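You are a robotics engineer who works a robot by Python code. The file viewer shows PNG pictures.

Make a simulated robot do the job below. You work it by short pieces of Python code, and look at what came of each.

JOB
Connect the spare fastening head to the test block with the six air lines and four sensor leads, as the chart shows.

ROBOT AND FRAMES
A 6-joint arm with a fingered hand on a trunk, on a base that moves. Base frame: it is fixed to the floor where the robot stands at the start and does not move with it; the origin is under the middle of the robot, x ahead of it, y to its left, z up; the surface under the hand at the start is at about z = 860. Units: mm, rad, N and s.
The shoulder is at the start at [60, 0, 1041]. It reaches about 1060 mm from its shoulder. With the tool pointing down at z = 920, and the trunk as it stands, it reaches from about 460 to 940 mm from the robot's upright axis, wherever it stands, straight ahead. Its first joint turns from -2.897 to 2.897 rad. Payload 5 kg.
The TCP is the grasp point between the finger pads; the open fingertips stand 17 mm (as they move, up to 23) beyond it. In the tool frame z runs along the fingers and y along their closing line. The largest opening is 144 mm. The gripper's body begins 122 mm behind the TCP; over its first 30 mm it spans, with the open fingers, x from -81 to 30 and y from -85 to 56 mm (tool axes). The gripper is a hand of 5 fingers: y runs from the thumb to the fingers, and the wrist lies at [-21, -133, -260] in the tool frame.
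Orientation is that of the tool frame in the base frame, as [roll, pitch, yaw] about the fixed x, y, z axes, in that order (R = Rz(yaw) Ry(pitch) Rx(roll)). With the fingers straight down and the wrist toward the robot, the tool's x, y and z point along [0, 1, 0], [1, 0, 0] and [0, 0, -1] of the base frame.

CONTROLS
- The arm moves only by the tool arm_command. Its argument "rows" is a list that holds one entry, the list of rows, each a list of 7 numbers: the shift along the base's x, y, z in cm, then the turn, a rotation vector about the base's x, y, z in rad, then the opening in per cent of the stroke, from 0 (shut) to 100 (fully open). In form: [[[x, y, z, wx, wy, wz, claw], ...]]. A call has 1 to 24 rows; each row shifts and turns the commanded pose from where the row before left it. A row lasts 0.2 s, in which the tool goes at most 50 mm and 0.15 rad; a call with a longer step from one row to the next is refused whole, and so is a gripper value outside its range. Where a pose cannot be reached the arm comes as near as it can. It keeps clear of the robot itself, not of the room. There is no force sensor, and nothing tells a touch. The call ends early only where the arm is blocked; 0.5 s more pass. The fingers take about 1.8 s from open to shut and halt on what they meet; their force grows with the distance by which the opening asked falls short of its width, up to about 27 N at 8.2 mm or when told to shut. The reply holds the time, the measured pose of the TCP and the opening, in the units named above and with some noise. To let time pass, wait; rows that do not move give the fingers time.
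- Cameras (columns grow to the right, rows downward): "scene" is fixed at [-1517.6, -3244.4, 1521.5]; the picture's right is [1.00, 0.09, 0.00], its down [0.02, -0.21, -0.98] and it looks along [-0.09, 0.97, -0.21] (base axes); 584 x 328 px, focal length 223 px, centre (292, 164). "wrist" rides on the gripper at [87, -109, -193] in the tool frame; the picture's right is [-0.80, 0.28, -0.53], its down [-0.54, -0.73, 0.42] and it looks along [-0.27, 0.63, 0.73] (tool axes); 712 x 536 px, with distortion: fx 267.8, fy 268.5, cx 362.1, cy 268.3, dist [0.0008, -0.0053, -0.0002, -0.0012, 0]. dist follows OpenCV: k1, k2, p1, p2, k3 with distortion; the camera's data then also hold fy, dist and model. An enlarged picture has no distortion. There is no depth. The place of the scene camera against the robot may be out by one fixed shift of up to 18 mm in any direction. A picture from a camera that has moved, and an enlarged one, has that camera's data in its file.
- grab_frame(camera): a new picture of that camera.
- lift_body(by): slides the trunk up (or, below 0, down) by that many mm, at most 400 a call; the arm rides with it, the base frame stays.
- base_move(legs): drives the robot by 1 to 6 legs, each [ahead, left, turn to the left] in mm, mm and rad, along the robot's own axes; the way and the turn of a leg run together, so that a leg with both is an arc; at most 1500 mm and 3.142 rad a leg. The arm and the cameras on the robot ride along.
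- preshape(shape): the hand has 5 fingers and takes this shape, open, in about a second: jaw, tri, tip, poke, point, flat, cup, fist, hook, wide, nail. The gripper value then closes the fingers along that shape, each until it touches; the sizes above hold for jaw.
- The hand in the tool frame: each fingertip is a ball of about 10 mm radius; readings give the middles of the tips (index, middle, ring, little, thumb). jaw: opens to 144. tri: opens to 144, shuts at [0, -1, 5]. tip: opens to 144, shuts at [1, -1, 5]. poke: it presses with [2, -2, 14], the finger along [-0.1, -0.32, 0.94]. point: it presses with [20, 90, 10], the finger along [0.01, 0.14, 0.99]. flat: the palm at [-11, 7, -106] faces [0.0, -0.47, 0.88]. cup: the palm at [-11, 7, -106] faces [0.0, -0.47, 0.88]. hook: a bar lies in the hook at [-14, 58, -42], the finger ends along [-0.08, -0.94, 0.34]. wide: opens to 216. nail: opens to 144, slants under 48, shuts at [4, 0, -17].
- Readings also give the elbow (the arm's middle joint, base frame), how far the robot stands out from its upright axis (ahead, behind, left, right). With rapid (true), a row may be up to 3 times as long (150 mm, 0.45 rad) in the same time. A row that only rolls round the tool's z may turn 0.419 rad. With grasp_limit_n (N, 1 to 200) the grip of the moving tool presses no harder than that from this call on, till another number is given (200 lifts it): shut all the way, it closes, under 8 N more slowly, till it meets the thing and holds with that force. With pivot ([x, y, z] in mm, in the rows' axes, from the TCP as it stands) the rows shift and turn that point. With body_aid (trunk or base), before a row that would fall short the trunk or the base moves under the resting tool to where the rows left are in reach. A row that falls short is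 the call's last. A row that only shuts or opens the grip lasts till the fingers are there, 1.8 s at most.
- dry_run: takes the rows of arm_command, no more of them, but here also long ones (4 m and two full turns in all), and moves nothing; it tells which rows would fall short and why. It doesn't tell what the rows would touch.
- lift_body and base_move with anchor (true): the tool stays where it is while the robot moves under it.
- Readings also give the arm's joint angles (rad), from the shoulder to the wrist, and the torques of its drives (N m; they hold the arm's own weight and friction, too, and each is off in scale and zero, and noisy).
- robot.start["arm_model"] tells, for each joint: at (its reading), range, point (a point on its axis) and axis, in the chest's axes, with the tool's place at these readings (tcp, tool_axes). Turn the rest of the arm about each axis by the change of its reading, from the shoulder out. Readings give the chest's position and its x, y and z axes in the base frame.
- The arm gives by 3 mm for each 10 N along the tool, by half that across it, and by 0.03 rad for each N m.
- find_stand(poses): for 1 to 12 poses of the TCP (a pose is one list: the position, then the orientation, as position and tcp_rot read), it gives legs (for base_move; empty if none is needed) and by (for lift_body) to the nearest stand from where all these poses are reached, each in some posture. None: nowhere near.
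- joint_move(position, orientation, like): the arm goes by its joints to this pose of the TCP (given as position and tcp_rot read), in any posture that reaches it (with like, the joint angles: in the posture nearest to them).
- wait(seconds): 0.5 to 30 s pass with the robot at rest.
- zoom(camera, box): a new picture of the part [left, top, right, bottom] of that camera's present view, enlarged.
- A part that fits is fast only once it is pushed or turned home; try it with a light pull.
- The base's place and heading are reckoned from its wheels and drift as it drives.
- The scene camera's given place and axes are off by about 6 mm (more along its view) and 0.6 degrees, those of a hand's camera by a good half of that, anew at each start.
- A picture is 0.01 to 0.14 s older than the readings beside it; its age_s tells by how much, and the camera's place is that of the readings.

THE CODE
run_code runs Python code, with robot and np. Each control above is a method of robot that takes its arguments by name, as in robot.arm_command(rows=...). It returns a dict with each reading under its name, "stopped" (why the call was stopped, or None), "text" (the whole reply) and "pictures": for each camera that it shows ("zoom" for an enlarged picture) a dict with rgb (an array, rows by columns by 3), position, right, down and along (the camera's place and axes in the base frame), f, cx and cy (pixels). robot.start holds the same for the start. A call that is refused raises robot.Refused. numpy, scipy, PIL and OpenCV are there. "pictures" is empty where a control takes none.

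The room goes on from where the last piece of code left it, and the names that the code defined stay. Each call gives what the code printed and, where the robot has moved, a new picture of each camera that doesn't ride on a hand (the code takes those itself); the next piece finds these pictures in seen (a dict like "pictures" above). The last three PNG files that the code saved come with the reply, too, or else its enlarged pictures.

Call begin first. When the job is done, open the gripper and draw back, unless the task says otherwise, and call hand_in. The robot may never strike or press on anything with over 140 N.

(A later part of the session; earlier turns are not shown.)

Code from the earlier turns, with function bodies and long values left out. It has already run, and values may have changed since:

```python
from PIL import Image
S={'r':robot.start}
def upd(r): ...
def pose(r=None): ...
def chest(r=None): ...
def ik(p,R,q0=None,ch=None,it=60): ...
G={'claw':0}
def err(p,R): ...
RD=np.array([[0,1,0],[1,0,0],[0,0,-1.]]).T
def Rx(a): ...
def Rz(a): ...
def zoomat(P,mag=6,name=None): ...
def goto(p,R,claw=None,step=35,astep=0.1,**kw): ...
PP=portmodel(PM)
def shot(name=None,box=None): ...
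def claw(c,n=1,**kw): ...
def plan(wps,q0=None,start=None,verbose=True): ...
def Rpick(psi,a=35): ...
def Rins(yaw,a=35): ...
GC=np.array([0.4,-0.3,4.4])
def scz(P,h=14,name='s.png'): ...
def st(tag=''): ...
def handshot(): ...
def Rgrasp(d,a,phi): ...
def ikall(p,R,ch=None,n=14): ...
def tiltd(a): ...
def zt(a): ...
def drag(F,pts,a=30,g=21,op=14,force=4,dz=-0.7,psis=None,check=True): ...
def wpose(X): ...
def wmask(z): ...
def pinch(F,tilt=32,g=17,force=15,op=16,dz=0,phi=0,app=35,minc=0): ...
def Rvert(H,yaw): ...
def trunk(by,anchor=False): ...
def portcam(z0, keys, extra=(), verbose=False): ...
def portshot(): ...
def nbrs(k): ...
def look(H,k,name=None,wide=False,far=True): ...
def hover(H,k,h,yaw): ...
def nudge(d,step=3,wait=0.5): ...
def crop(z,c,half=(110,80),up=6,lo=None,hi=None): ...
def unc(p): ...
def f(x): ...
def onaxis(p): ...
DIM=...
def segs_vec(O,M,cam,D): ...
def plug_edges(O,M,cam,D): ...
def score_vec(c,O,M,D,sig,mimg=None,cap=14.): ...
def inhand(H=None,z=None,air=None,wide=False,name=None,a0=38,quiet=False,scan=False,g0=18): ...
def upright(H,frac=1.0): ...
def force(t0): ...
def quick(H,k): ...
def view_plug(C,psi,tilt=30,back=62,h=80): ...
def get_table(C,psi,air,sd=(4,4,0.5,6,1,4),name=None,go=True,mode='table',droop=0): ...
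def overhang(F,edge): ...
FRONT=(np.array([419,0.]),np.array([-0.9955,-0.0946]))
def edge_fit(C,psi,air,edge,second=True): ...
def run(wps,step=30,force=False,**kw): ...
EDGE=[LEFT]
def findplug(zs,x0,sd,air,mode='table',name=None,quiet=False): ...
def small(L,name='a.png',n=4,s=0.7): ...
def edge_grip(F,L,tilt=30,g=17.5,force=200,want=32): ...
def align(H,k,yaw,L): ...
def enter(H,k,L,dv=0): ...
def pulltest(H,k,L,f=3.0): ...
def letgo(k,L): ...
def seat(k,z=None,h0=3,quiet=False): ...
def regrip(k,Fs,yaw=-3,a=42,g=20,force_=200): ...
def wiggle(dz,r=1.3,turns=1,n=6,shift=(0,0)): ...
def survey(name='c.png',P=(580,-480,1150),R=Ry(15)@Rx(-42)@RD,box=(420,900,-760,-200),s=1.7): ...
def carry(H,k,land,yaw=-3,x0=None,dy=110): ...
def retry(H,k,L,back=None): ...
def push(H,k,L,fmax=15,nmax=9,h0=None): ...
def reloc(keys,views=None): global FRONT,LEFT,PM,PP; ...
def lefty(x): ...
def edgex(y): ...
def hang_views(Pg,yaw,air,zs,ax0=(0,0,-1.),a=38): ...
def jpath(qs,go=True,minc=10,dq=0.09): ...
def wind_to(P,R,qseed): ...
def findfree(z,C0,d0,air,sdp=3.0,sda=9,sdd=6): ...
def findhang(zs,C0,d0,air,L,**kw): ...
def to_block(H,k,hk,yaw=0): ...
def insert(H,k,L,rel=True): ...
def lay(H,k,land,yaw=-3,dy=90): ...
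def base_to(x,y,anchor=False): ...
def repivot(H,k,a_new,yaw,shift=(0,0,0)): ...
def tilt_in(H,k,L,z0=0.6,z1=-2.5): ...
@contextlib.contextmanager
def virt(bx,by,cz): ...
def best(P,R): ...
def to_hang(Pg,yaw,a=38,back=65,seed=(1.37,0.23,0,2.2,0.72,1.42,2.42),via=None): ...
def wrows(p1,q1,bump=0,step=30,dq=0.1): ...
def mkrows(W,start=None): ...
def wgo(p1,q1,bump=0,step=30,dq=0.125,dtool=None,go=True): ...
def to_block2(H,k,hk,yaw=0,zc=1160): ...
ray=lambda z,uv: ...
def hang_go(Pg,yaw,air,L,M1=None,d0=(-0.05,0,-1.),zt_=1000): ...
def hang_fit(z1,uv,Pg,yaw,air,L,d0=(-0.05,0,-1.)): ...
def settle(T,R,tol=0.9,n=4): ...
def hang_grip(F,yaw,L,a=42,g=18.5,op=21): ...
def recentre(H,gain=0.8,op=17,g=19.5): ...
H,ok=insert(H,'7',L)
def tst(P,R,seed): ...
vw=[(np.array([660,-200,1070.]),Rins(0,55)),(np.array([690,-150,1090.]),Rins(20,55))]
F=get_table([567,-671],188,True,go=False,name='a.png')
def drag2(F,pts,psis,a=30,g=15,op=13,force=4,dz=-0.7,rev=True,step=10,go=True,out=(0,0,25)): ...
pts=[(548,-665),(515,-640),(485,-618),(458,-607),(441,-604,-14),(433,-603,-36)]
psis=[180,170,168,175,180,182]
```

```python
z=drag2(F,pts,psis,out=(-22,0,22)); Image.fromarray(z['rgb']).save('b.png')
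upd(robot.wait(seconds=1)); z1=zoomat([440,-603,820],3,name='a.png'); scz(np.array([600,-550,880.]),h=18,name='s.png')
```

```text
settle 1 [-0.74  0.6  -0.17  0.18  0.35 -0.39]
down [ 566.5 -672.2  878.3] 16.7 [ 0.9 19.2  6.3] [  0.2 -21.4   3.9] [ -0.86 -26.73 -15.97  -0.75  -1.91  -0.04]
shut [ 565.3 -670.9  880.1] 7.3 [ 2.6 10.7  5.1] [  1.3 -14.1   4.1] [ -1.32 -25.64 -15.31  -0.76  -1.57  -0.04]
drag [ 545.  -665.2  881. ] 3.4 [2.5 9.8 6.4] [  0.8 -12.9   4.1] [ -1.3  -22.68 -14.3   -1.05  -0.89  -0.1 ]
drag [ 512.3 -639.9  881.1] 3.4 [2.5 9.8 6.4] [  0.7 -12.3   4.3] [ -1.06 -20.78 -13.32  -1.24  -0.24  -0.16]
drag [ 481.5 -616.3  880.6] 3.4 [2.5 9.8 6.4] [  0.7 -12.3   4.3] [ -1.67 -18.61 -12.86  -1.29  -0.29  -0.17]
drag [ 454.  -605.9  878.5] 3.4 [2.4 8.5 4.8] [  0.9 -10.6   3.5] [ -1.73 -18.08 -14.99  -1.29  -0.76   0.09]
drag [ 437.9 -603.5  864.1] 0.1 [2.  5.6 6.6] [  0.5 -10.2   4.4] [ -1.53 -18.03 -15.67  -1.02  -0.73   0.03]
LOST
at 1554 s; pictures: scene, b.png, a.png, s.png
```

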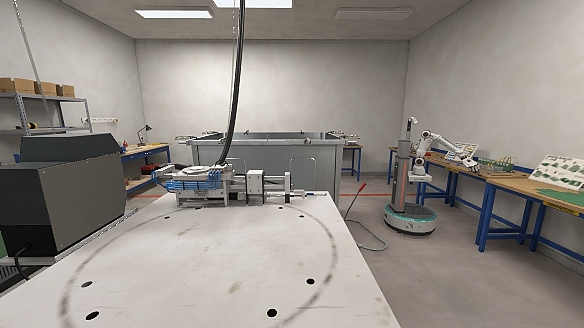

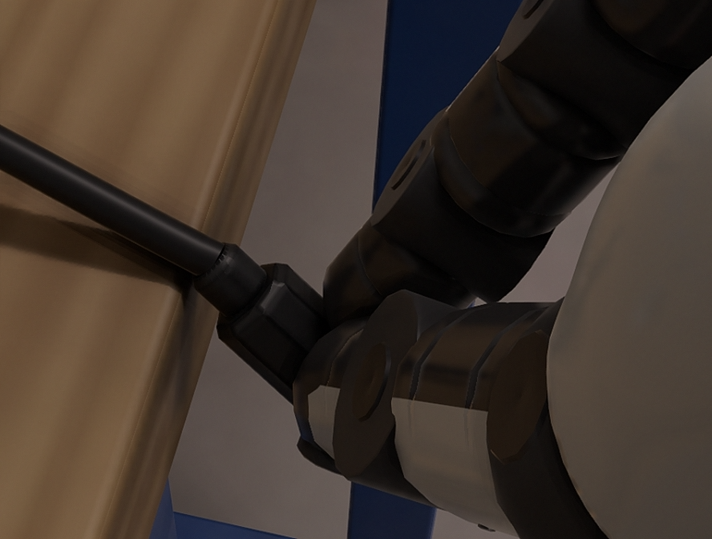

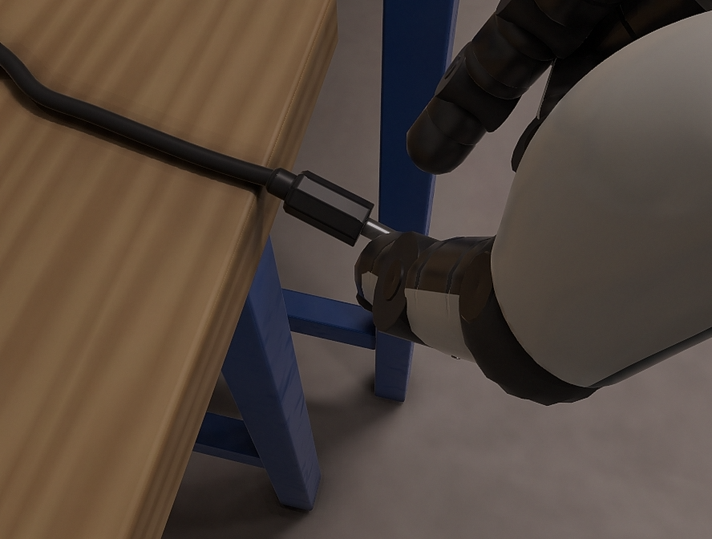

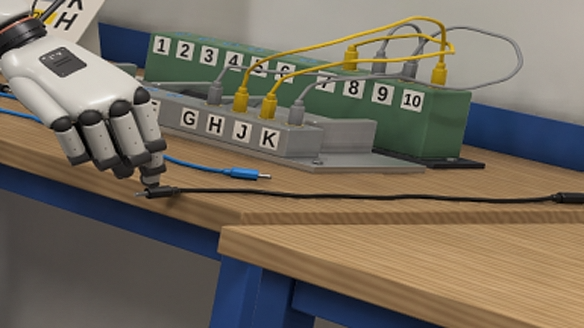

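```python
EDGE[0]=FRONT
v=ray(z1,(328,207)); C0=z1['position']+v*(862-z1['position'][2])/v[2]; print(C0,edgex(C0[1]))
run([view_plug(C0,0,h=60)]); upd(robot.wait(seconds=0.5))
F=get_table(C0,175,True,go=False,mode='edge',sd=(3,3,2,8,6,12),droop=8,name='a.png')
for b in ((-30,-560,950),(0,-520,950),(20,-600,950),(-10,-620,950),(20,-450,950)):
    with virt(*b):
        print('==',b)
        print(' F   ',tst(PP['F']+[0,0,35],Rins(0,40),[0,0.6,0,1,-1.2,1,-0.2]),tst(PP['F']+[0,0,60],Rins(12,40),[0,0.6,0,1,-1.2,1,-0.2]))
        print(' lay ',tst([410,-240,1150],Rins(5,42),[0,-0.3,0,2,-1,1,-0.2]),tst([410,-240,1350],Rins(5,42),[0,-0.3,0,2,-1,1,-0.2]))
        R=Rpick(F['psi'],44-F['droop']); print(' grip',[(list(np.round(q[[0,1,3,4,5,6]],2))) for q in ikall(F['C'],R,n=16)].__repr__().replace('np.float64',''))
```

```text
[ 449.62 -604.15  862.  ] 472.91949454199005
plug C [ 451.99 -605.32  858.49] psi 174.0 droop 12.0 roll 3 s 17.6 oh 35.0 171 / 245
== (-30, -560, 950)
 F    [-0.75  1.32  0.03 -1.69  2.01 -0.4 ] e15 [-0.75  0.9   0.73 -1.5   1.58 -0.08] e0
 lay  [-1.14  0.26  1.26 -1.82  2.27 -0.23] e0 [-1.14  0.57  0.33 -2.84  2.86 -1.81] e155
 grip [[(0.32), (0.55), (1.53), (-0.22), (2.14), (-2.45)], [(0.32), (0.55), (1.53), (-1.88), (-2.14), (2.17)]]
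== (0, -520, 950)
 F    [-0.73  0.89  0.8  -1.58  1.76  0.  ] e0 [-0.73  0.69  1.09 -1.49  1.47  0.09] e0
 lay  [-1.16  0.11  1.45 -1.81  2.26 -0.18] e0 [-1.16  0.68  0.03 -2.86  2.86 -2.07] e176
 grip [[(0.4), (0.51), (1.58), (-1.92), (-2.16), (2.12)], [(0.4), (0.51), (1.58), (-0.29), (2.16), (-2.53)]]
== (20, -600, 950)
 F    [-0.83  1.17  0.31 -1.71  2.03 -0.26] e18 [-0.84  0.86  0.8  -1.54  1.66 -0.04] e0
 lay  [-1.25  0.32  1.18 -1.95  2.46 -0.32] e0 [-1.24  0.53  0.47 -2.81  2.86 -2.04] e251
 grip [[(0.28), (0.39), (1.76), (-0.13), (2.01), (-2.38)], [(0.28), (0.39), (1.76), (-1.94), (-2.01), (2.09)]]
== (-10, -620, 950)
 F    [-0.82  1.33  0.04 -1.73  2.09 -0.39] e43 [-0.83  1.21  0.17 -1.59  1.84 -0.36] e1
 lay  [-1.21  0.43  1.04 -1.95  2.44 -0.36] e0 [-1.21  0.61  0.35 -2.83  2.86 -1.99] e226
 grip [[(0.23), (0.45), (1.67), (-1.91), (-2.01), (2.14)], [(0.23), (0.45), (1.67), (-0.1), (2.01), (-2.33)]]
== (20, -450, 950)
 F    [-0.67  0.66  1.2  -1.54  1.59  0.19] e0 [-0.67  0.49  1.39 -1.49  1.34  0.21] e0
 lay  [-1.13 -0.09  1.68 -1.77  2.21 -0.14] e0 [-1.13  0.13  0.9  -2.37  2.77 -1.08] e0
 grip [[(0.52), (0.55), (1.52), (-0.43), (2.27), (-2.69)], [(0.52), (0.55), (1.52), (-1.93), (-2.27), (2.09)]]
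at 1555 s; pictures: scene, a.png
```

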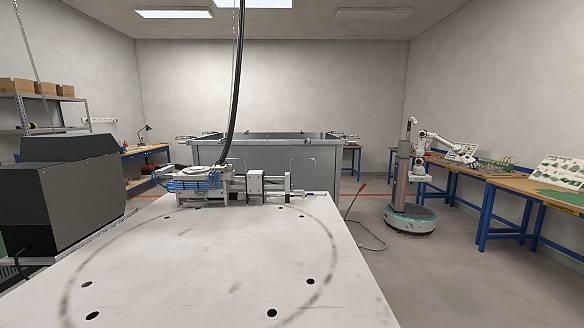

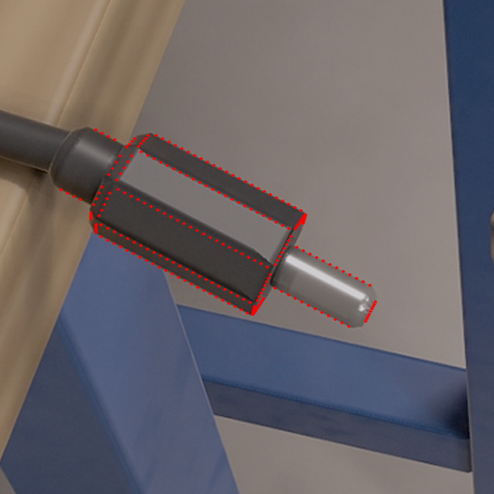

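```python
p,R=G['cmd']; run([(np.array([520,-520,1080.]),R)])
base_to(20,-450,True); trunk(1040-chest()[0][2],True)
vw=[(np.array([660,-230,1080.]),Rins(15,55)),(np.array([700,-200,1100.]),Rins(30,55))]
Cb=F['C'].copy(); Pb=PP['K'].copy()
reloc(['A','B','C','D','E','F','2','3','4','5','6'],vw)
Rg=Rpick(174,32); qg,e=ik(Cb,Rg,[0.52,0.55,0,1.52,-0.43,2.27,-2.69]); print(qg,e)
Ri=Rins(3,42)
wps=[(Cb+[0,0,130],Rg),(np.array([500,-480,1150.]),Rpick(135,15)),(np.array([480,-330,1310.]),Rpick(100,-5)),(np.array([415,-240,1330.]),Rpick(98,-25)),(np.array([410,-240,1180.]),Ri),(np.array([450,-240,1070.]),Ri),(np.array([560,-235,1020.]),Ri),(PP['F']+[0,0,60],Ri)]
plan(wps,q0=qg,start=(Cb,Rg))
print(plan([(np.array([520,-450,1100.]),Rpick(120,20)),view_plug(Cb,170)]))
```

```text
base [23.3, -445.6, -0.011] None [ 517.  -522.2 1080.7]
chest [22.0, -445.7, 1038.3] [ 516.7 -521.9 1080.4]
reloc ['A', 'B', 'C', 'D', 'E', 'F', '2', '3', '4', '5', '6', 'A', 'B', 'C', 'D', 'E', 'F', '2', '3', '4', '5', '6'] shift [-1.22  0.26] rot 0.07 res 0.92
[ 0.53  0.67  0.    1.57 -0.3   2.03 -2.62] 5.088440383824475e-05
wp [ 451.99 -605.32  988.49] q [ 0.53  0.51  0.    1.48 -0.52  2.41 -2.76] err 0.0 jump 0.09 |j6| 2.09 lim 0.24 (32.0, 'table', 'ringPIP')
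wp [ 500. -480. 1150.] q [ 0.45 -0.06  0.    1.72  0.12  1.82 -1.79] err 0.0 jump 0.11 |j6| 1.82 lim 0.33 (153.0, 'table', 'thIP')
wp [ 480. -330. 1310.] q [-0.34 -0.36  0.    1.55 -0.63  1.57 -0.34] err 0.0 jump 0.16 |j6| 1.48 lim 0.81 (317.0, 'table', 'thIP')
wp [ 415. -240. 1330.] q [-0.98 -0.21  0.    1.43 -1.44  2.07 -0.2 ] err 0.0 jump 0.17 |j6| 1.63 lim 0.79 (465.0, 'table', 'thIP')
wp [ 410. -240. 1180.] q [-1.12 -0.09  0.    1.82 -1.69  2.11  0.05] err 0.0 jump 0.08 |j6| 2.07 lim 0.75 (325.0, 'table', 'idxmid')
wp [ 450. -240. 1070.] q [-1.04  0.03  0.    1.97 -1.55  1.81  0.39] err 0.0 jump 0.09 |j6| 1.81 lim 0.60 (215.0, 'table', 'thIP')
wp [ 560. -235. 1020.] q [-0.86  0.26  0.    1.81 -1.52  1.57  0.47] err 0.0 jump 0.07 |j6| 1.57 lim 0.63 (147.0, 'head', 'idxmid')
wp [ 727.15 -233.85  970.28] q [-0.66  0.64  0.    1.37 -1.51  1.4   0.39] err 0.0 jump 0.09 |j6| 1.40 lim 0.81 (46.0, 'head', 'idxmid')
wp [ 520. -450. 1100.] q [ 0.41 -0.1   0.    1.91  0.31  1.5  -1.47] err 0.0 jump 0.16 |j6| 0.81 lim 0.65 (187.0, 'head', 'idxmid')
wp [ 514.44 -608.21  947.  ] q [ 0.51  0.67  0.    1.32 -0.38  2.3  -2.62] err 0.0 jump 0.11 |j6| 1.56 lim 0.38 (95.0, 'table', 'thIP')
(True, array([ 0.51,  0.67,  0.  ,  1.32, -0.38,  2.3 , -2.62]))
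at 1572 s; pictures: scene, 1976_zoom.png, 1977_zoom.png, 1978_zoom.png
```

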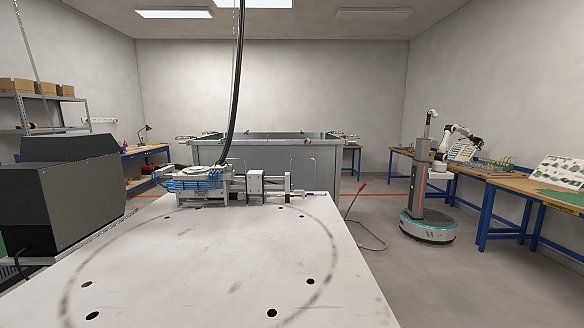

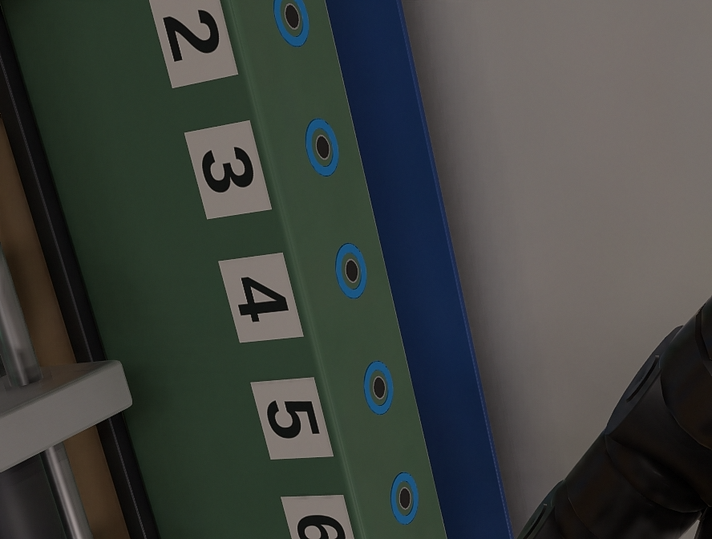

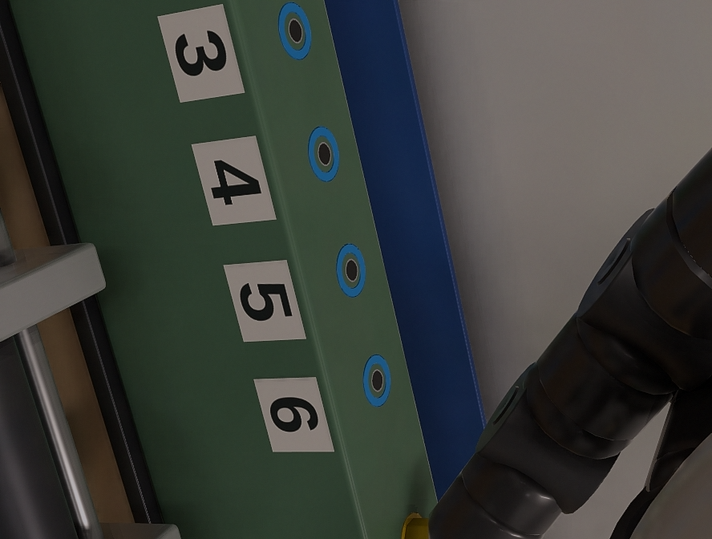

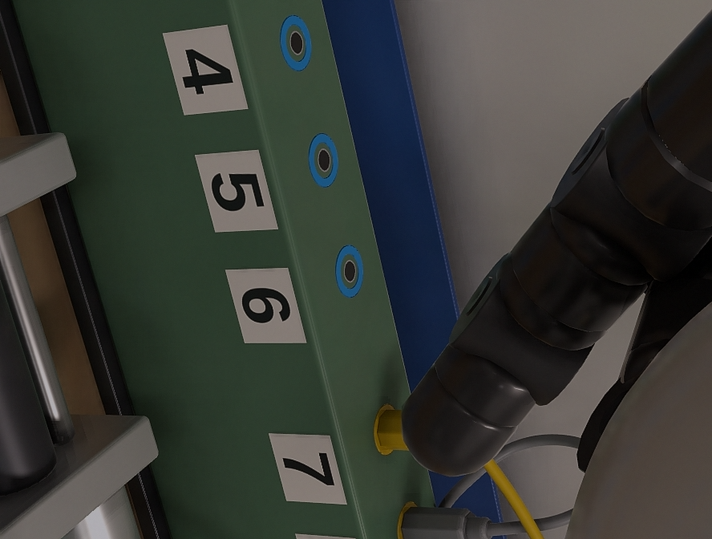

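```python
def pinch(F,tilt=32,g=17,force=15,op=16,dz=0,phi=0,app=35,minc=0):
    d=F['M'][:,2]; R=Rgrasp(d,tilt+F['droop'],phi); gp=F['O']-g*d+[0,0,dz]; T=gp-R@GC
    up=-R[:,2]*0.5+np.array([0,0,0.5]); up/=np.linalg.norm(up)
    wps=[(T+up*app,R),(T+up*14,R),(T,R)]
    ok,q=plan(wps,verbose=False)
    if not ok: plan(wps); raise RuntimeError('plan')
    claw(op,grasp_limit_n=force)
    goto(*wps[0]); goto(*wps[1],step=12); upd(robot.wait(seconds=0.5))
    off=G['cmd'][0]-wps[1][0]-0.5*err(*wps[1])[:3]
    goto(T+off+up*0.7,R,step=4); upd(robot.wait(seconds=0.5)); settle(T,R,tol=0.9,n=3); st('at')
    claw(0,n=2,grasp_limit_n=force); st('shut')
    return G['cmd'][0].copy(),R
run([(np.array([520,-450,1100.]),Rpick(120,20)),view_plug(Cb,170)]); upd(robot.wait(seconds=0.5))
F=get_table(Cb,174,True,go=False,mode='edge',sd=(3,3,1.5,4,4,10),droop=12); L=[F['im']]
assert F['s']>8 and F['oh']>32
T,R=pinch(F,tilt=46-F['droop'],g=18,force=200,phi=0)
H=inhand(air=True,a0=46,g0=18); L.append(H['im']); small(L,n=2,s=1)
```

```text
plug C [ 449.84 -604.28  861.12] psi 174.9 droop 4.5 roll -7 s 14.2 oh 37.3 123 / 218
wp [ 469.4  -605.72  897.19] q [ 0.49  0.77  0.    1.37 -0.53  2.37 -2.68] err 0.0 jump 0.05 |j6| 2.32 lim 0.33 (30.0, 'table', 'litPIP')
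wp [ 461.99 -605.06  877.55] q [ 0.49  0.78  0.    1.41 -0.48  2.3  -2.65] err 0.0 jump 0.07 |j6| 2.30 lim 0.36 (10.0, 'table', 'litPIP')
wp [ 457.04 -604.62  864.46] q [ 0.5   0.79  0.    1.43 -0.46  2.25 -2.63] err 0.0 jump 0.05 |j6| 2.25 lim 0.37 (-3.0, 'table', 'litPIP')
Traceback (most recent call last):
  File "code156", line 16, in <module>
    T,R=pinch(F,tilt=46-F['droop'],g=18,force=200,phi=0)
        ~~~~~^^^^^^^^^^^^^^^^^^^^^^^^^^^^^^^^^^^^^^^^^^^
  File "code156", line 6, in pinch
    if not ok: plan(wps); raise RuntimeError('plan')
                          ^^^^^^^^^^^^^^^^^^^^^^^^^^
RuntimeError: plan
at 1578 s; pictures: scene, 1983_zoom.png
```

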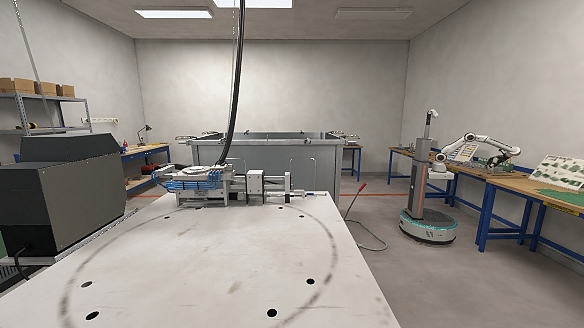

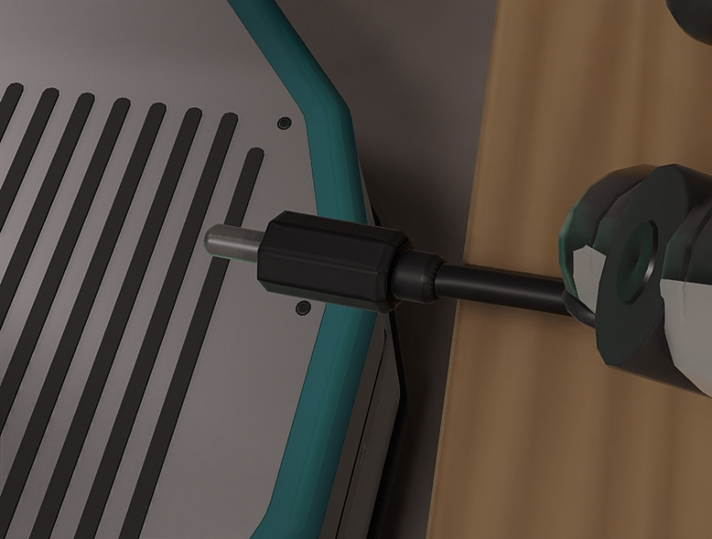

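```python
za=F['z']; run([view_plug(F['C'],150,tilt=10,back=55,h=65)]); upd(robot.wait(seconds=0.5)); zb=zoomat(F['C'],6)
F=findplug([za,zb],np.r_[F['C'],175,9,-3],[1.5,1.5,2,3,5,8],True,'edge'); L=list(F['ims'])
assert F['s']>8 and F['oh']>32
T,R=pinch(F,tilt=34,g=18.5,force=200,phi=0)
H=inhand(air=True,a0=34+F['droop'],g0=18.5); L.append(H['im']); small(L,n=3,s=1)
```

```text
plug C [ 448.61 -603.22  857.99] psi 172.7 droop 11.3 roll -6 s 34.9 oh 38.4 300 / 443
settle 2 [-0.5   0.14 -0.09  0.02  0.38 -0.03]
at [ 455.3 -603.7  862.2] 22.3 [ 0.5 20.9  5.9] [ -0.2 -23.1   3.9] [ -1.27 -26.78 -10.55   0.93   2.16   0.06]
shut [ 455.2 -603.7  862.1] 9.4 [ 1.1 14.2  5.1] [  0.2 -13.4   4.6] [ -1.29 -26.7  -10.85   0.94   2.19   0.08]
hand tip [24.39  0.84 23.6 ] tilt 46.8 skew 0.1 grip -15.7 off [ 3.25 -0.01 -3.05] pri [-0.01  0.16 -0.55] 116 / 225 46:11.5 46:11.5 44:11.4
at 1589 s; pictures: scene, a.png
```

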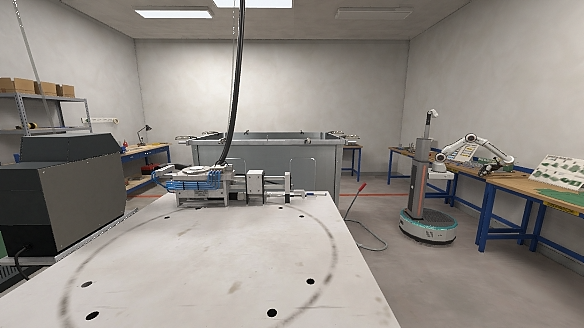

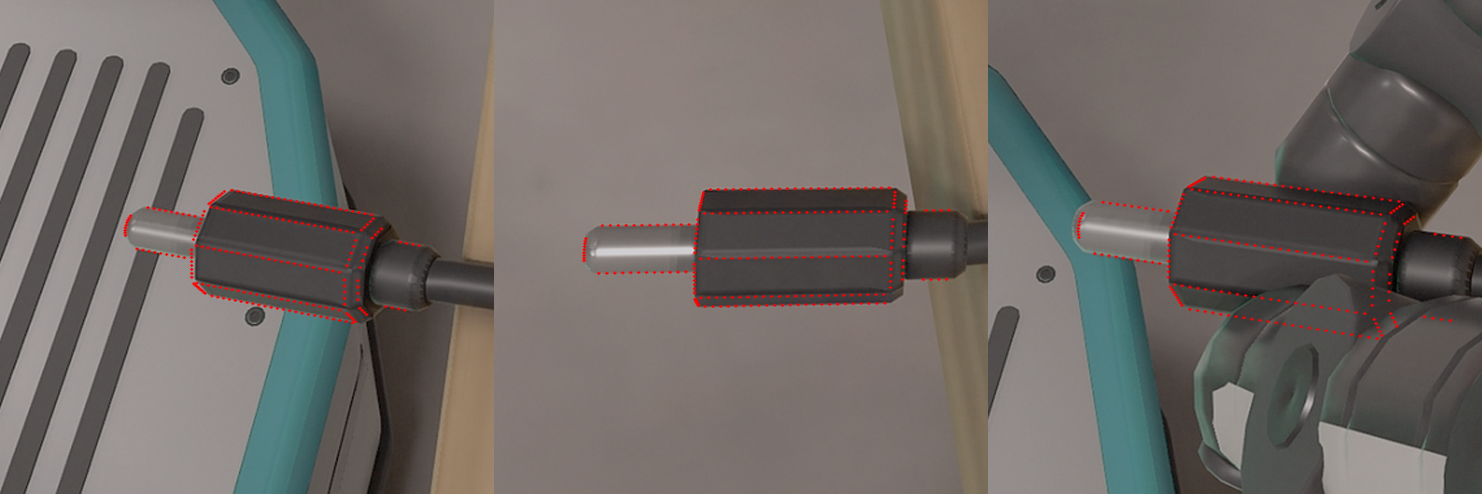

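```python
H=recentre(H,0.75,g=17.3); L=[H['im']]; small(L,n=1,s=1)
```

```text
settle 2 [ 0.68 -0.29  0.5   0.02  0.38 -0.03]
shut [ 456.3 -604.1  866.6] 7.9 [4.1 4.4 3.5] [-3.1 -7.5  2. ] [ -1.7  -26.15 -11.07   0.98   1.93  -0.05]
hand tip [ 10.87 -10.75  25.16] tilt 50.7 skew -21.9 grip -11.6 off [-4.76  0.02  3.9 ] pri [ 0.03  0.7  -0.17] 21 / 218 47:1.9 56:1.9 56:1.9
at 1596 s; pictures: scene, a.png
```

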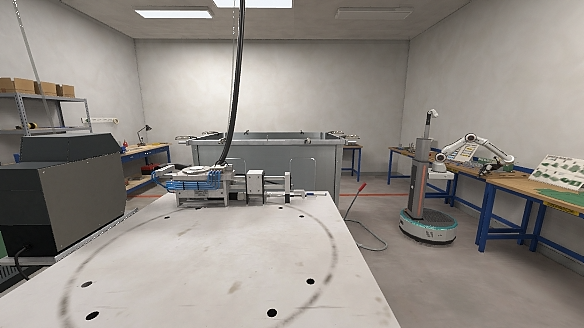

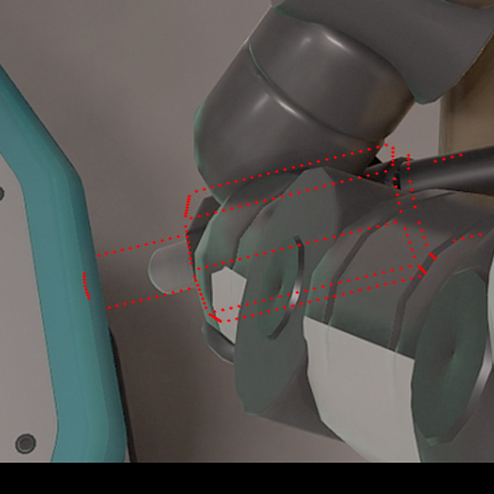

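```python
claw(17); p,R=G['cmd']; goto(p+[12,0,35],R,step=8)
C0=F['C'].copy()
run([view_plug(C0,170)]); upd(robot.wait(seconds=0.7)); za=zoomat(C0,6)
run([view_plug(C0,150,tilt=10,back=55,h=65)]); upd(robot.wait(seconds=0.5)); zb=zoomat(C0,6)
F=findplug([za,zb],np.r_[C0,173,13,-3],[2.5,2.5,3,6,7,10],True,'edge'); L=list(F['ims']); small(L,n=2,s=1)
for z in (za,zb):
    f_=findfree(z,F['C'],F['M'][:,2],True,sdp=1,sda=4,sdd=4); print(f_['C'],f_['M'][:,2],f_['s'],z['position'])
print(DIM)
```

```text
plug C [ 448.48 -597.48  860.67] psi 180.9 droop 5.4 roll -7 s 27.0 oh 37.8 266 / 463
[ 445.93 -594.47  853.12] [-0.98  0.04 -0.2 ] 16.74701647404566 [ 512.68 -718.05 1158.38]
[ 449.7  -596.25  857.12] [-0.98  0.02 -0.19] 19.096038733098364 [ 400.47 -692.73 1138.93]
{True: {'rb': 7.577, 'L': 24.4, 'L2': 25.9, 'r2': 6.35, 'rp': 3.0, 'Lp': 14.2, 'ch': 1.0}, False: {'rb': 7.577, 'L': 24.4, 'L2': 25.9, 'r2': 6.35, 'rp': 4.0, 'Lp': 11.1, 'ch': 1.0}}
at 1602 s; pictures: scene, a.png
```

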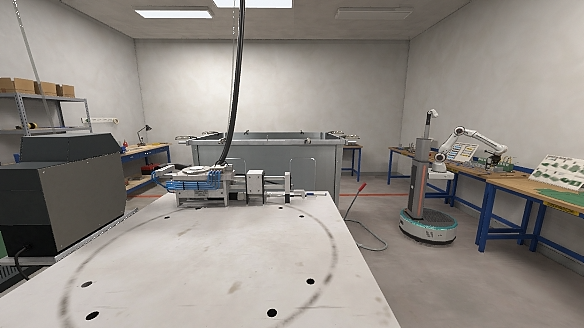

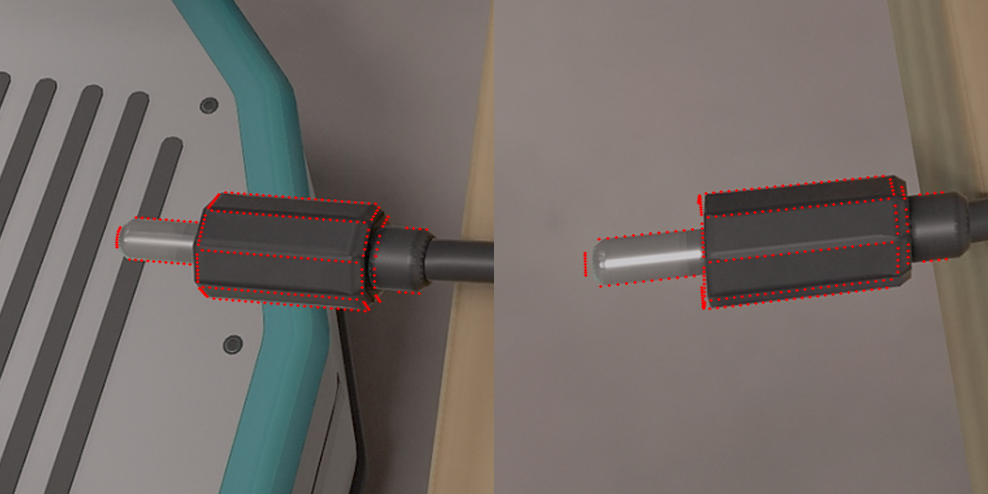

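```python
F=findplug([za,zb],np.r_[448.5,-596,857,179,11.3,-5],[1,1,2,3,2,6],True,'free'); L=[F['ims'][0]]
def pinch_open(F,tilt=32,g=17,op=16,dz=0,phi=0,app=35):
    d=F['M'][:,2]; R=Rgrasp(d,tilt+F['droop'],phi); gp=F['O']-g*d+[0,0,dz]; T=gp-R@GC
    up=-R[:,2]*0.5+np.array([0,0,0.5]); up/=np.linalg.norm(up)
    wps=[(T+up*app,R),(T+up*14,R),(T,R)]
    ok,q=plan(wps,verbose=False)
    if not ok: plan(wps); raise RuntimeError('plan')
    claw(op,grasp_limit_n=200)
    goto(*wps[0]); goto(*wps[1],step=12); upd(robot.wait(seconds=0.5))
    off=G['cmd'][0]-wps[1][0]-0.5*err(*wps[1])[:3]
    goto(T+off+up*0.7,R,step=4); upd(robot.wait(seconds=0.5)); settle(T,R,tol=0.9,n=3); st('at')
    return T,R
def intool(f_,z):
    p,R=z['tcp']; O=R.T@(f_['O']-p); d=R.T@f_['M'][:,2]; t=(GC-O)@d; return 'O %s off %s g %.1f tilt %.1f skew %.1f s %.1f'%(O,O+t*d-GC,-t,np.degrees(np.arctan2(d[2],d[0])),np.degrees(np.arcsin(d[1])),f_['s'])
T,R=pinch_open(F,tilt=33,g=18.5,dz=0.3)
z0=handshot(); f0=findfree(z0,F['C'],F['M'][:,2],True,sdp=1,sda=4,sdd=4); print('open ',intool(f0,z0)); L.append(f0['im'])
claw(0,n=2); st('shut')
z1=handshot(); f1=findfree(z1,F['C'],F['M'][:,2],True,sdp=1.5,sda=4,sdd=4); print('shut ',intool(f1,z1)); L.append(f1['im'])
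H=inhand(air=True,a0=33+F['droop'],g0=18.5); L.append(H['im']); small(L,n=2,s=1)
```

```text
plug C [ 448.86 -598.57  863.83] psi 179.0 droop 10.2 roll -9 s 29.4 oh 0.0 288 / 445
settle 2 [ 0.97  0.19 -0.5   0.03  0.35 -0.19]
at [ 457.  -598.2  867.9] 24.0 [ 0.4 20.8  6.1] [  0.  -23.1   4.2] [ -1.39 -26.89 -10.61   0.85   2.05   0.05]
open  O [10.68  3.25 28.03] off [-7.14  4.16  8.26] g 23.2 tilt 41.4 skew -1.5 s 16.6
shut [ 457.  -598.2  868.2] 0.0 [2.1 8.7 6.5] [ -0.6 -11.7   4. ] [ -1.37 -25.61 -10.91   0.85   1.99  -0.01]
shut  O [14.18 -6.72 20.62] off [-3.16 -0.46  4.25] g 21.6 tilt 35.3 skew -16.0 s 2.2
hand tip [26.39 -9.8  28.14] tilt 34.7 skew -14.1 grip -21.0 off [-2.43 -0.11  3.46] pri [-0.18 -2.22  0.24] 30 / 220 36:1.1 37:1.0 35:1.0
at 1614 s; pictures: scene, a.png
```

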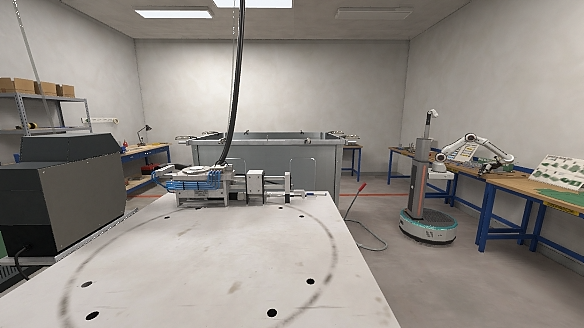

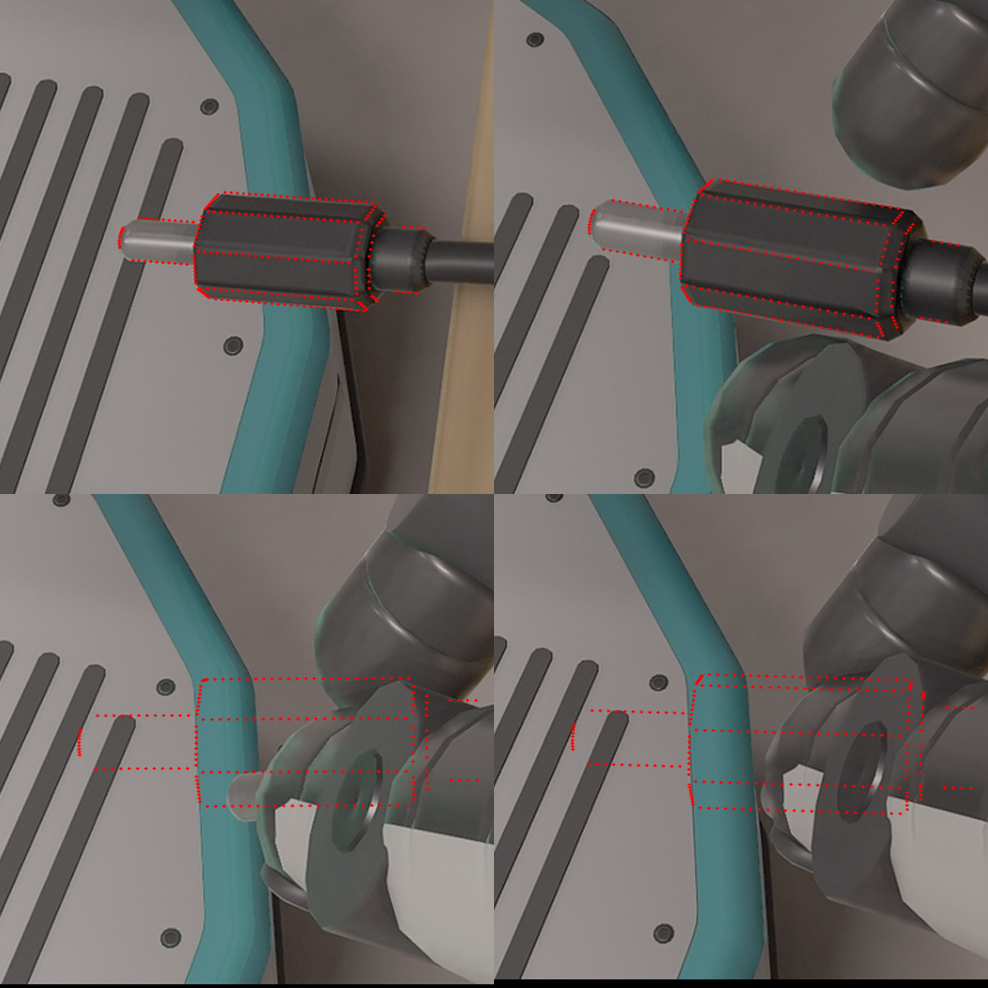

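```python
claw(17); p,R=G['cmd']; goto(p+[6,0,18],R,step=8); upd(robot.wait(seconds=1)); za=zoomat([449,-598,858],6)
f_=findfree(za,np.array([449,-598,857.]),np.array([-0.98,0.02,-0.2]),True,sdp=3,sda=8,sdd=5); print(f_['C'],f_['M'][:,2],f_['s'])
d=f_['M'][:,2]; dr=-np.degrees(np.arcsin(d[2])); ps=np.degrees(np.arctan2(d[1],d[0]))%360
F=findplug([za],np.r_[f_['C'],ps,dr,-7],[1,1,2,2,1.5,6],True,'edge'); small([f_['im'],F['im']],n=2,s=1); zoomat([480,-600,860],3,name='b.png')
```

```text
[ 445.43 -592.49  852.6 ] [-0.99  0.07 -0.14] 14.26538820109449
plug C [ 446.63 -594.92  857.31] psi 173.5 droop 12.3 roll -7 s 13.6 oh 39.6 145 / 225
at 1617 s; pictures: scene, a.png, b.png
```

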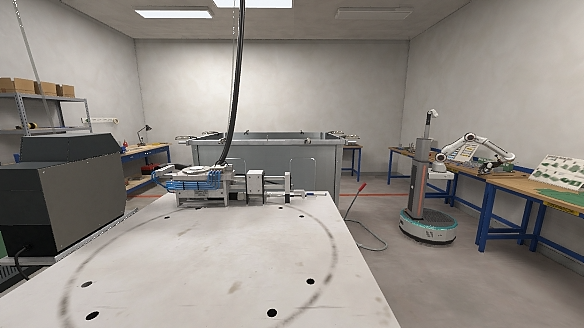

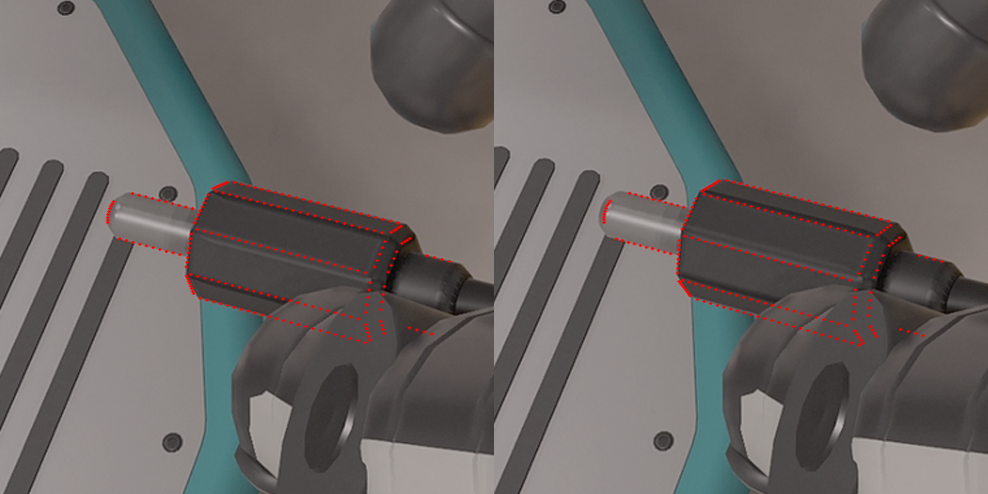

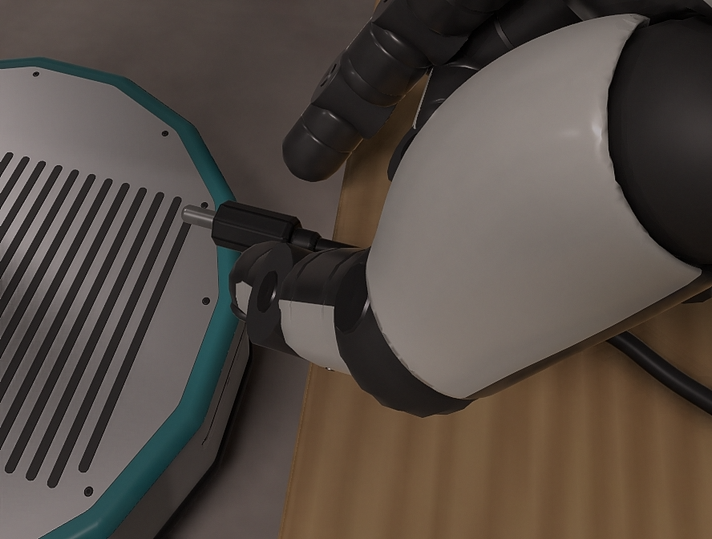

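```python
L=[]; T,R=pinch_open(F,tilt=33,g=18.5,dz=0,phi=0,app=22)
z0=handshot(); f0=findfree(z0,F['C'],F['M'][:,2],True,sdp=1,sda=4,sdd=4); print('open ',intool(f0,z0)); L.append(f0['im'])
claw(0,n=2,grasp_limit_n=5); st('shut')
z1=handshot(); f1=findfree(z1,F['C'],F['M'][:,2],True,sdp=1.5,sda=4,sdd=4); print('shut ',intool(f1,z1)); L.append(f1['im'])
H=inhand(air=True,a0=33+F['droop'],g0=18.5); L.append(H['im']); small(L,n=3,s=1)
```

```text
settle 2 [-0.75 -0.27 -0.34  0.1   0.22 -0.2 ]
at [ 453.  -595.7  861.4] 22.4 [ 1.1 21.4  6.6] [  1.  -23.1   4.1] [ -1.22 -26.4  -10.43   0.94   2.14   0.06]
open  O [13.36 -0.03 14.45] off [ 0.91  0.87 -0.95] g 16.3 tilt 42.4 skew -2.1 s 15.0
shut [ 453.  -595.7  861.4] 11.0 [ 0.1 14.2  5.8] [ -0.1 -16.8   4.2] [ -1.31 -26.2  -10.55   0.94   2.15   0.04]
shut  O [13.16  2.69 15.97] off [-0.24  3.57  0.47] g 17.1 tilt 40.5 skew -2.0 s 12.6
hand tip [25.74 -1.11 21.72] tilt 41.8 skew -0.9 grip -16.1 off [ 3.15  0.26 -3.51] pri [ 0.44 -0.14 -2.05] 131 / 227 42:11.0 45:10.9 41:10.7
at 1624 s; pictures: scene, a.png
```

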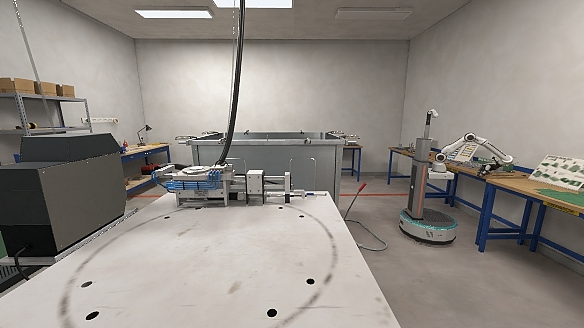

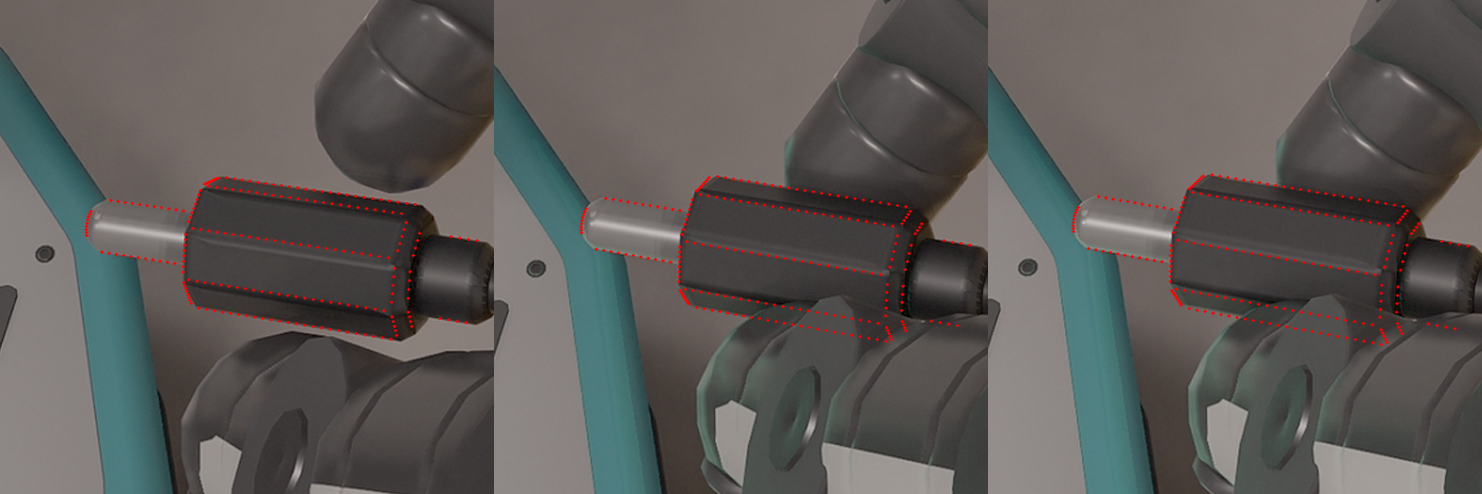

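```python
def recentre(H,gain=0.5,op=15,g=19,force=200):
    p,R=pose(); Rc=G['cmd'][1]; off=H['off'].copy(); off[1]=0; dv=gain*off-H['M'][:,2]*np.clip(g-abs(H['g']),-3,3)*0.6
    claw(op,grasp_limit_n=force); T=p+R@dv; goto(G['cmd'][0]+R@dv,Rc,step=2); upd(robot.wait(seconds=0.5)); settle(T,Rc,tol=0.7); claw(0,n=2); st('shut')
    if S['r']['width']<3: raise RuntimeError('missed')
    return inhand(air=H['air'],a0=H['tilt'],g0=g)
L=[]
for i in range(3):
    H=recentre(H,0.45,force=5,g=18); L.append(H['im'])
    if np.hypot(H['off'][0],H['off'][2])<1.6: break
small(L,n=3,s=1)
```

```text
settle 2 [ 0.41 -0.22  0.24  0.1   0.22 -0.2 ]
shut [ 454.2 -596.   863.9] 8.7 [ 1.5 13.7  5.8] [  0.7 -16.2   4.7] [ -1.31 -26.13 -10.49   0.93   2.17   0.08]
hand tip [22.77 -1.36 25.64] tilt 46.4 skew -0.9 grip -15.5 off [ 1.17 -0.03 -1.11] pri [-0.05 -0.02 -0.17] 120 / 225 46:11.1 46:11.1 44:11.0
settle 3 [ 0.92 -0.57  0.15  0.1   0.22 -0.2 ]
shut [ 456.4 -596.7  865. ] 10.8 [ 0.3 15.7  5.9] [  0.2 -14.7   3.8] [ -1.26 -26.17 -10.7    0.94   2.17   0.09]
hand tip [24.69  0.94 28.64] tilt 45.9 skew 0.3 grip -19.9 off [ 0.71 -0.15 -0.69] pri [-0.25  0.61 -0.84] 125 / 225 45:11.9 45:11.9 45:11.8
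at 1639 s; pictures: scene, a.png
```

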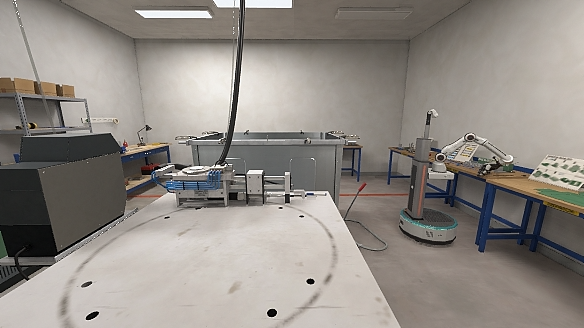

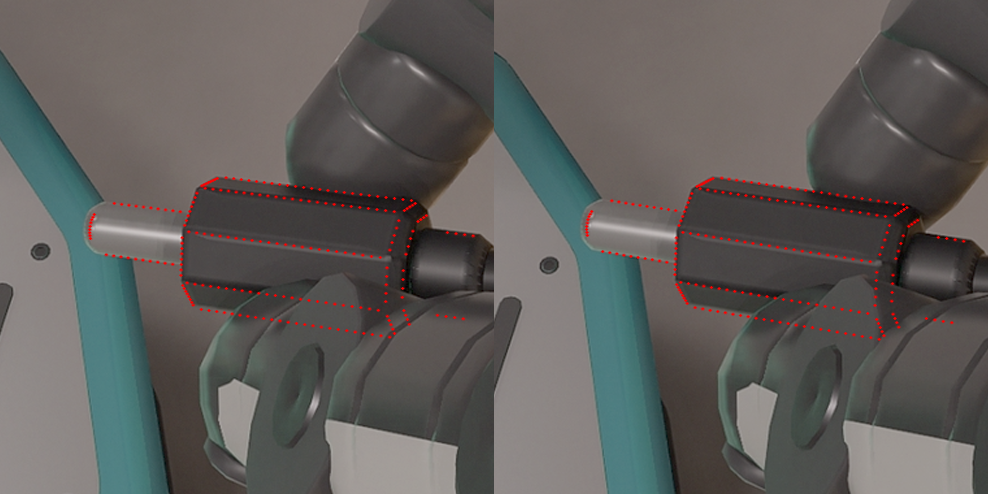

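```python
claw(0,n=2,grasp_limit_n=200); st('full'); H=inhand(H); L=[H['im']]
assert np.hypot(H['off'][0],H['off'][2])<2.2 and S['r']['width']>5
p,Rg=G['cmd']; Ri=Rins(3,42)
run([(p+[5,0,130],Rg),(np.array([500,-480,1150.]),Rpick(135,15)),(np.array([480,-330,1310.]),Rpick(100,-5)),(np.array([418,-240,1330.]),Rpick(98,-25))],step=24,astep=0.08)
H=inhand(H,wide=True); L.append(H['im']); small(L,n=2,s=1); shot('w.png'); scz(np.array([480,-350,1080.]),h=28,name='s.png')
```

```text
full [ 456.4 -596.7  865. ] 9.6 [ 3.8 13.5  5.3] [ -1.1 -13.8   4.1] [ -1.26 -26.31 -10.58   0.96   2.21   0.08]
hand tip [25.22 -4.59 27.13] tilt 46.2 skew -8.5 grip -18.9 off [ 1.24  0.02 -1.19] pri [ 0.04 -0.51 -0.96] 126 / 227 46:12.0 46:12.0 44:11.9
hand tip [30.26  0.51 24.72] tilt 37.3 skew -0.2 grip -20.0 off [ 0.49  0.21 -0.64] pri [ 0.34 -0.13  0.  ] 112 / 227 36:13.6 37:13.6 37:13.4
at 1652 s; pictures: scene, a.png, w.png, s.png
```

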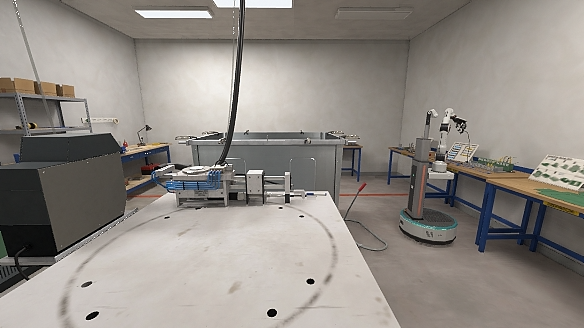

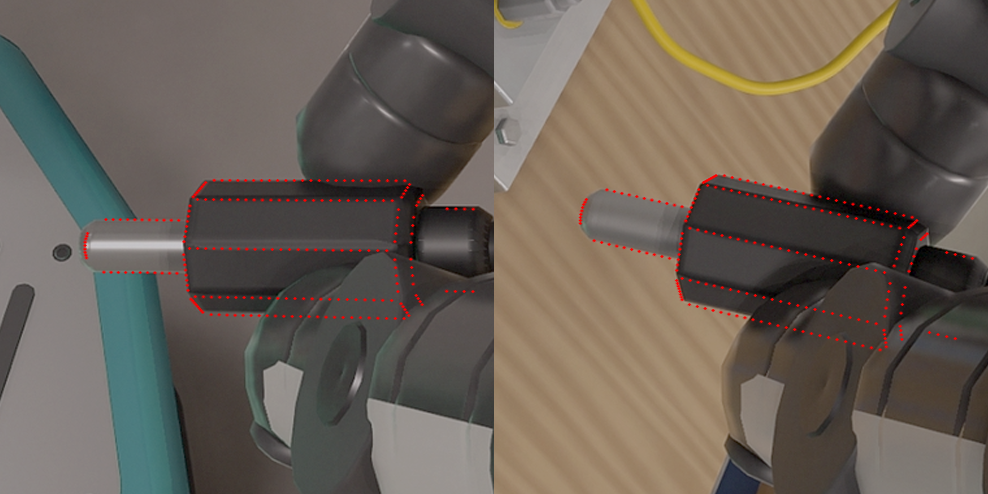

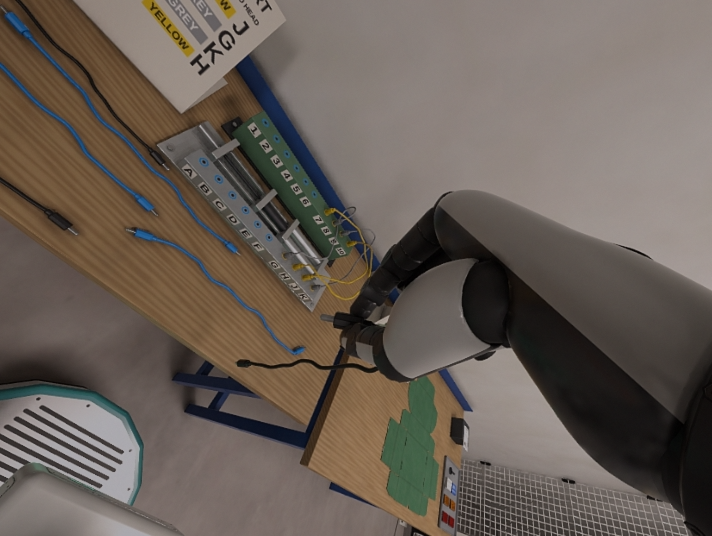

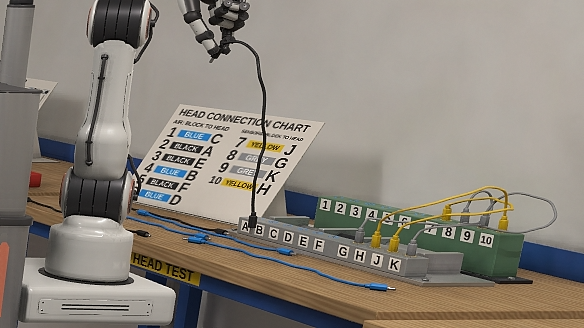

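```python
Ri=Rvert(H,3)
run([(np.array([398,-240,1300.]),Rpick(96,-35)),(np.array([398,-240,1170.]),Ri)],step=16)
zq=shot('w.png')
run([(np.array([440,-240,1080.]),Ri),(np.array([560,-236,1020.]),Ri),(PP['F']+[-20,0,85],Ri),(PP['F']+[0,0,68],Ri)],step=18); upd(robot.wait(seconds=0.5))
H=inhand(H,wide=True); small([H['im']],n=1,s=1); scz(np.array([560,-300,900.]),h=20,name='s.png')
```

```text
hand tip [33.13  1.38 21.78] tilt 27.8 skew -0.2 grip -20.6 off [-0.57  0.91  1.08] pri [ 1.51 -0.55 -0.27] 123 / 229 28:14.0 29:14.0 28:13.9
at 1669 s; pictures: scene, w.png, a.png, s.png
```

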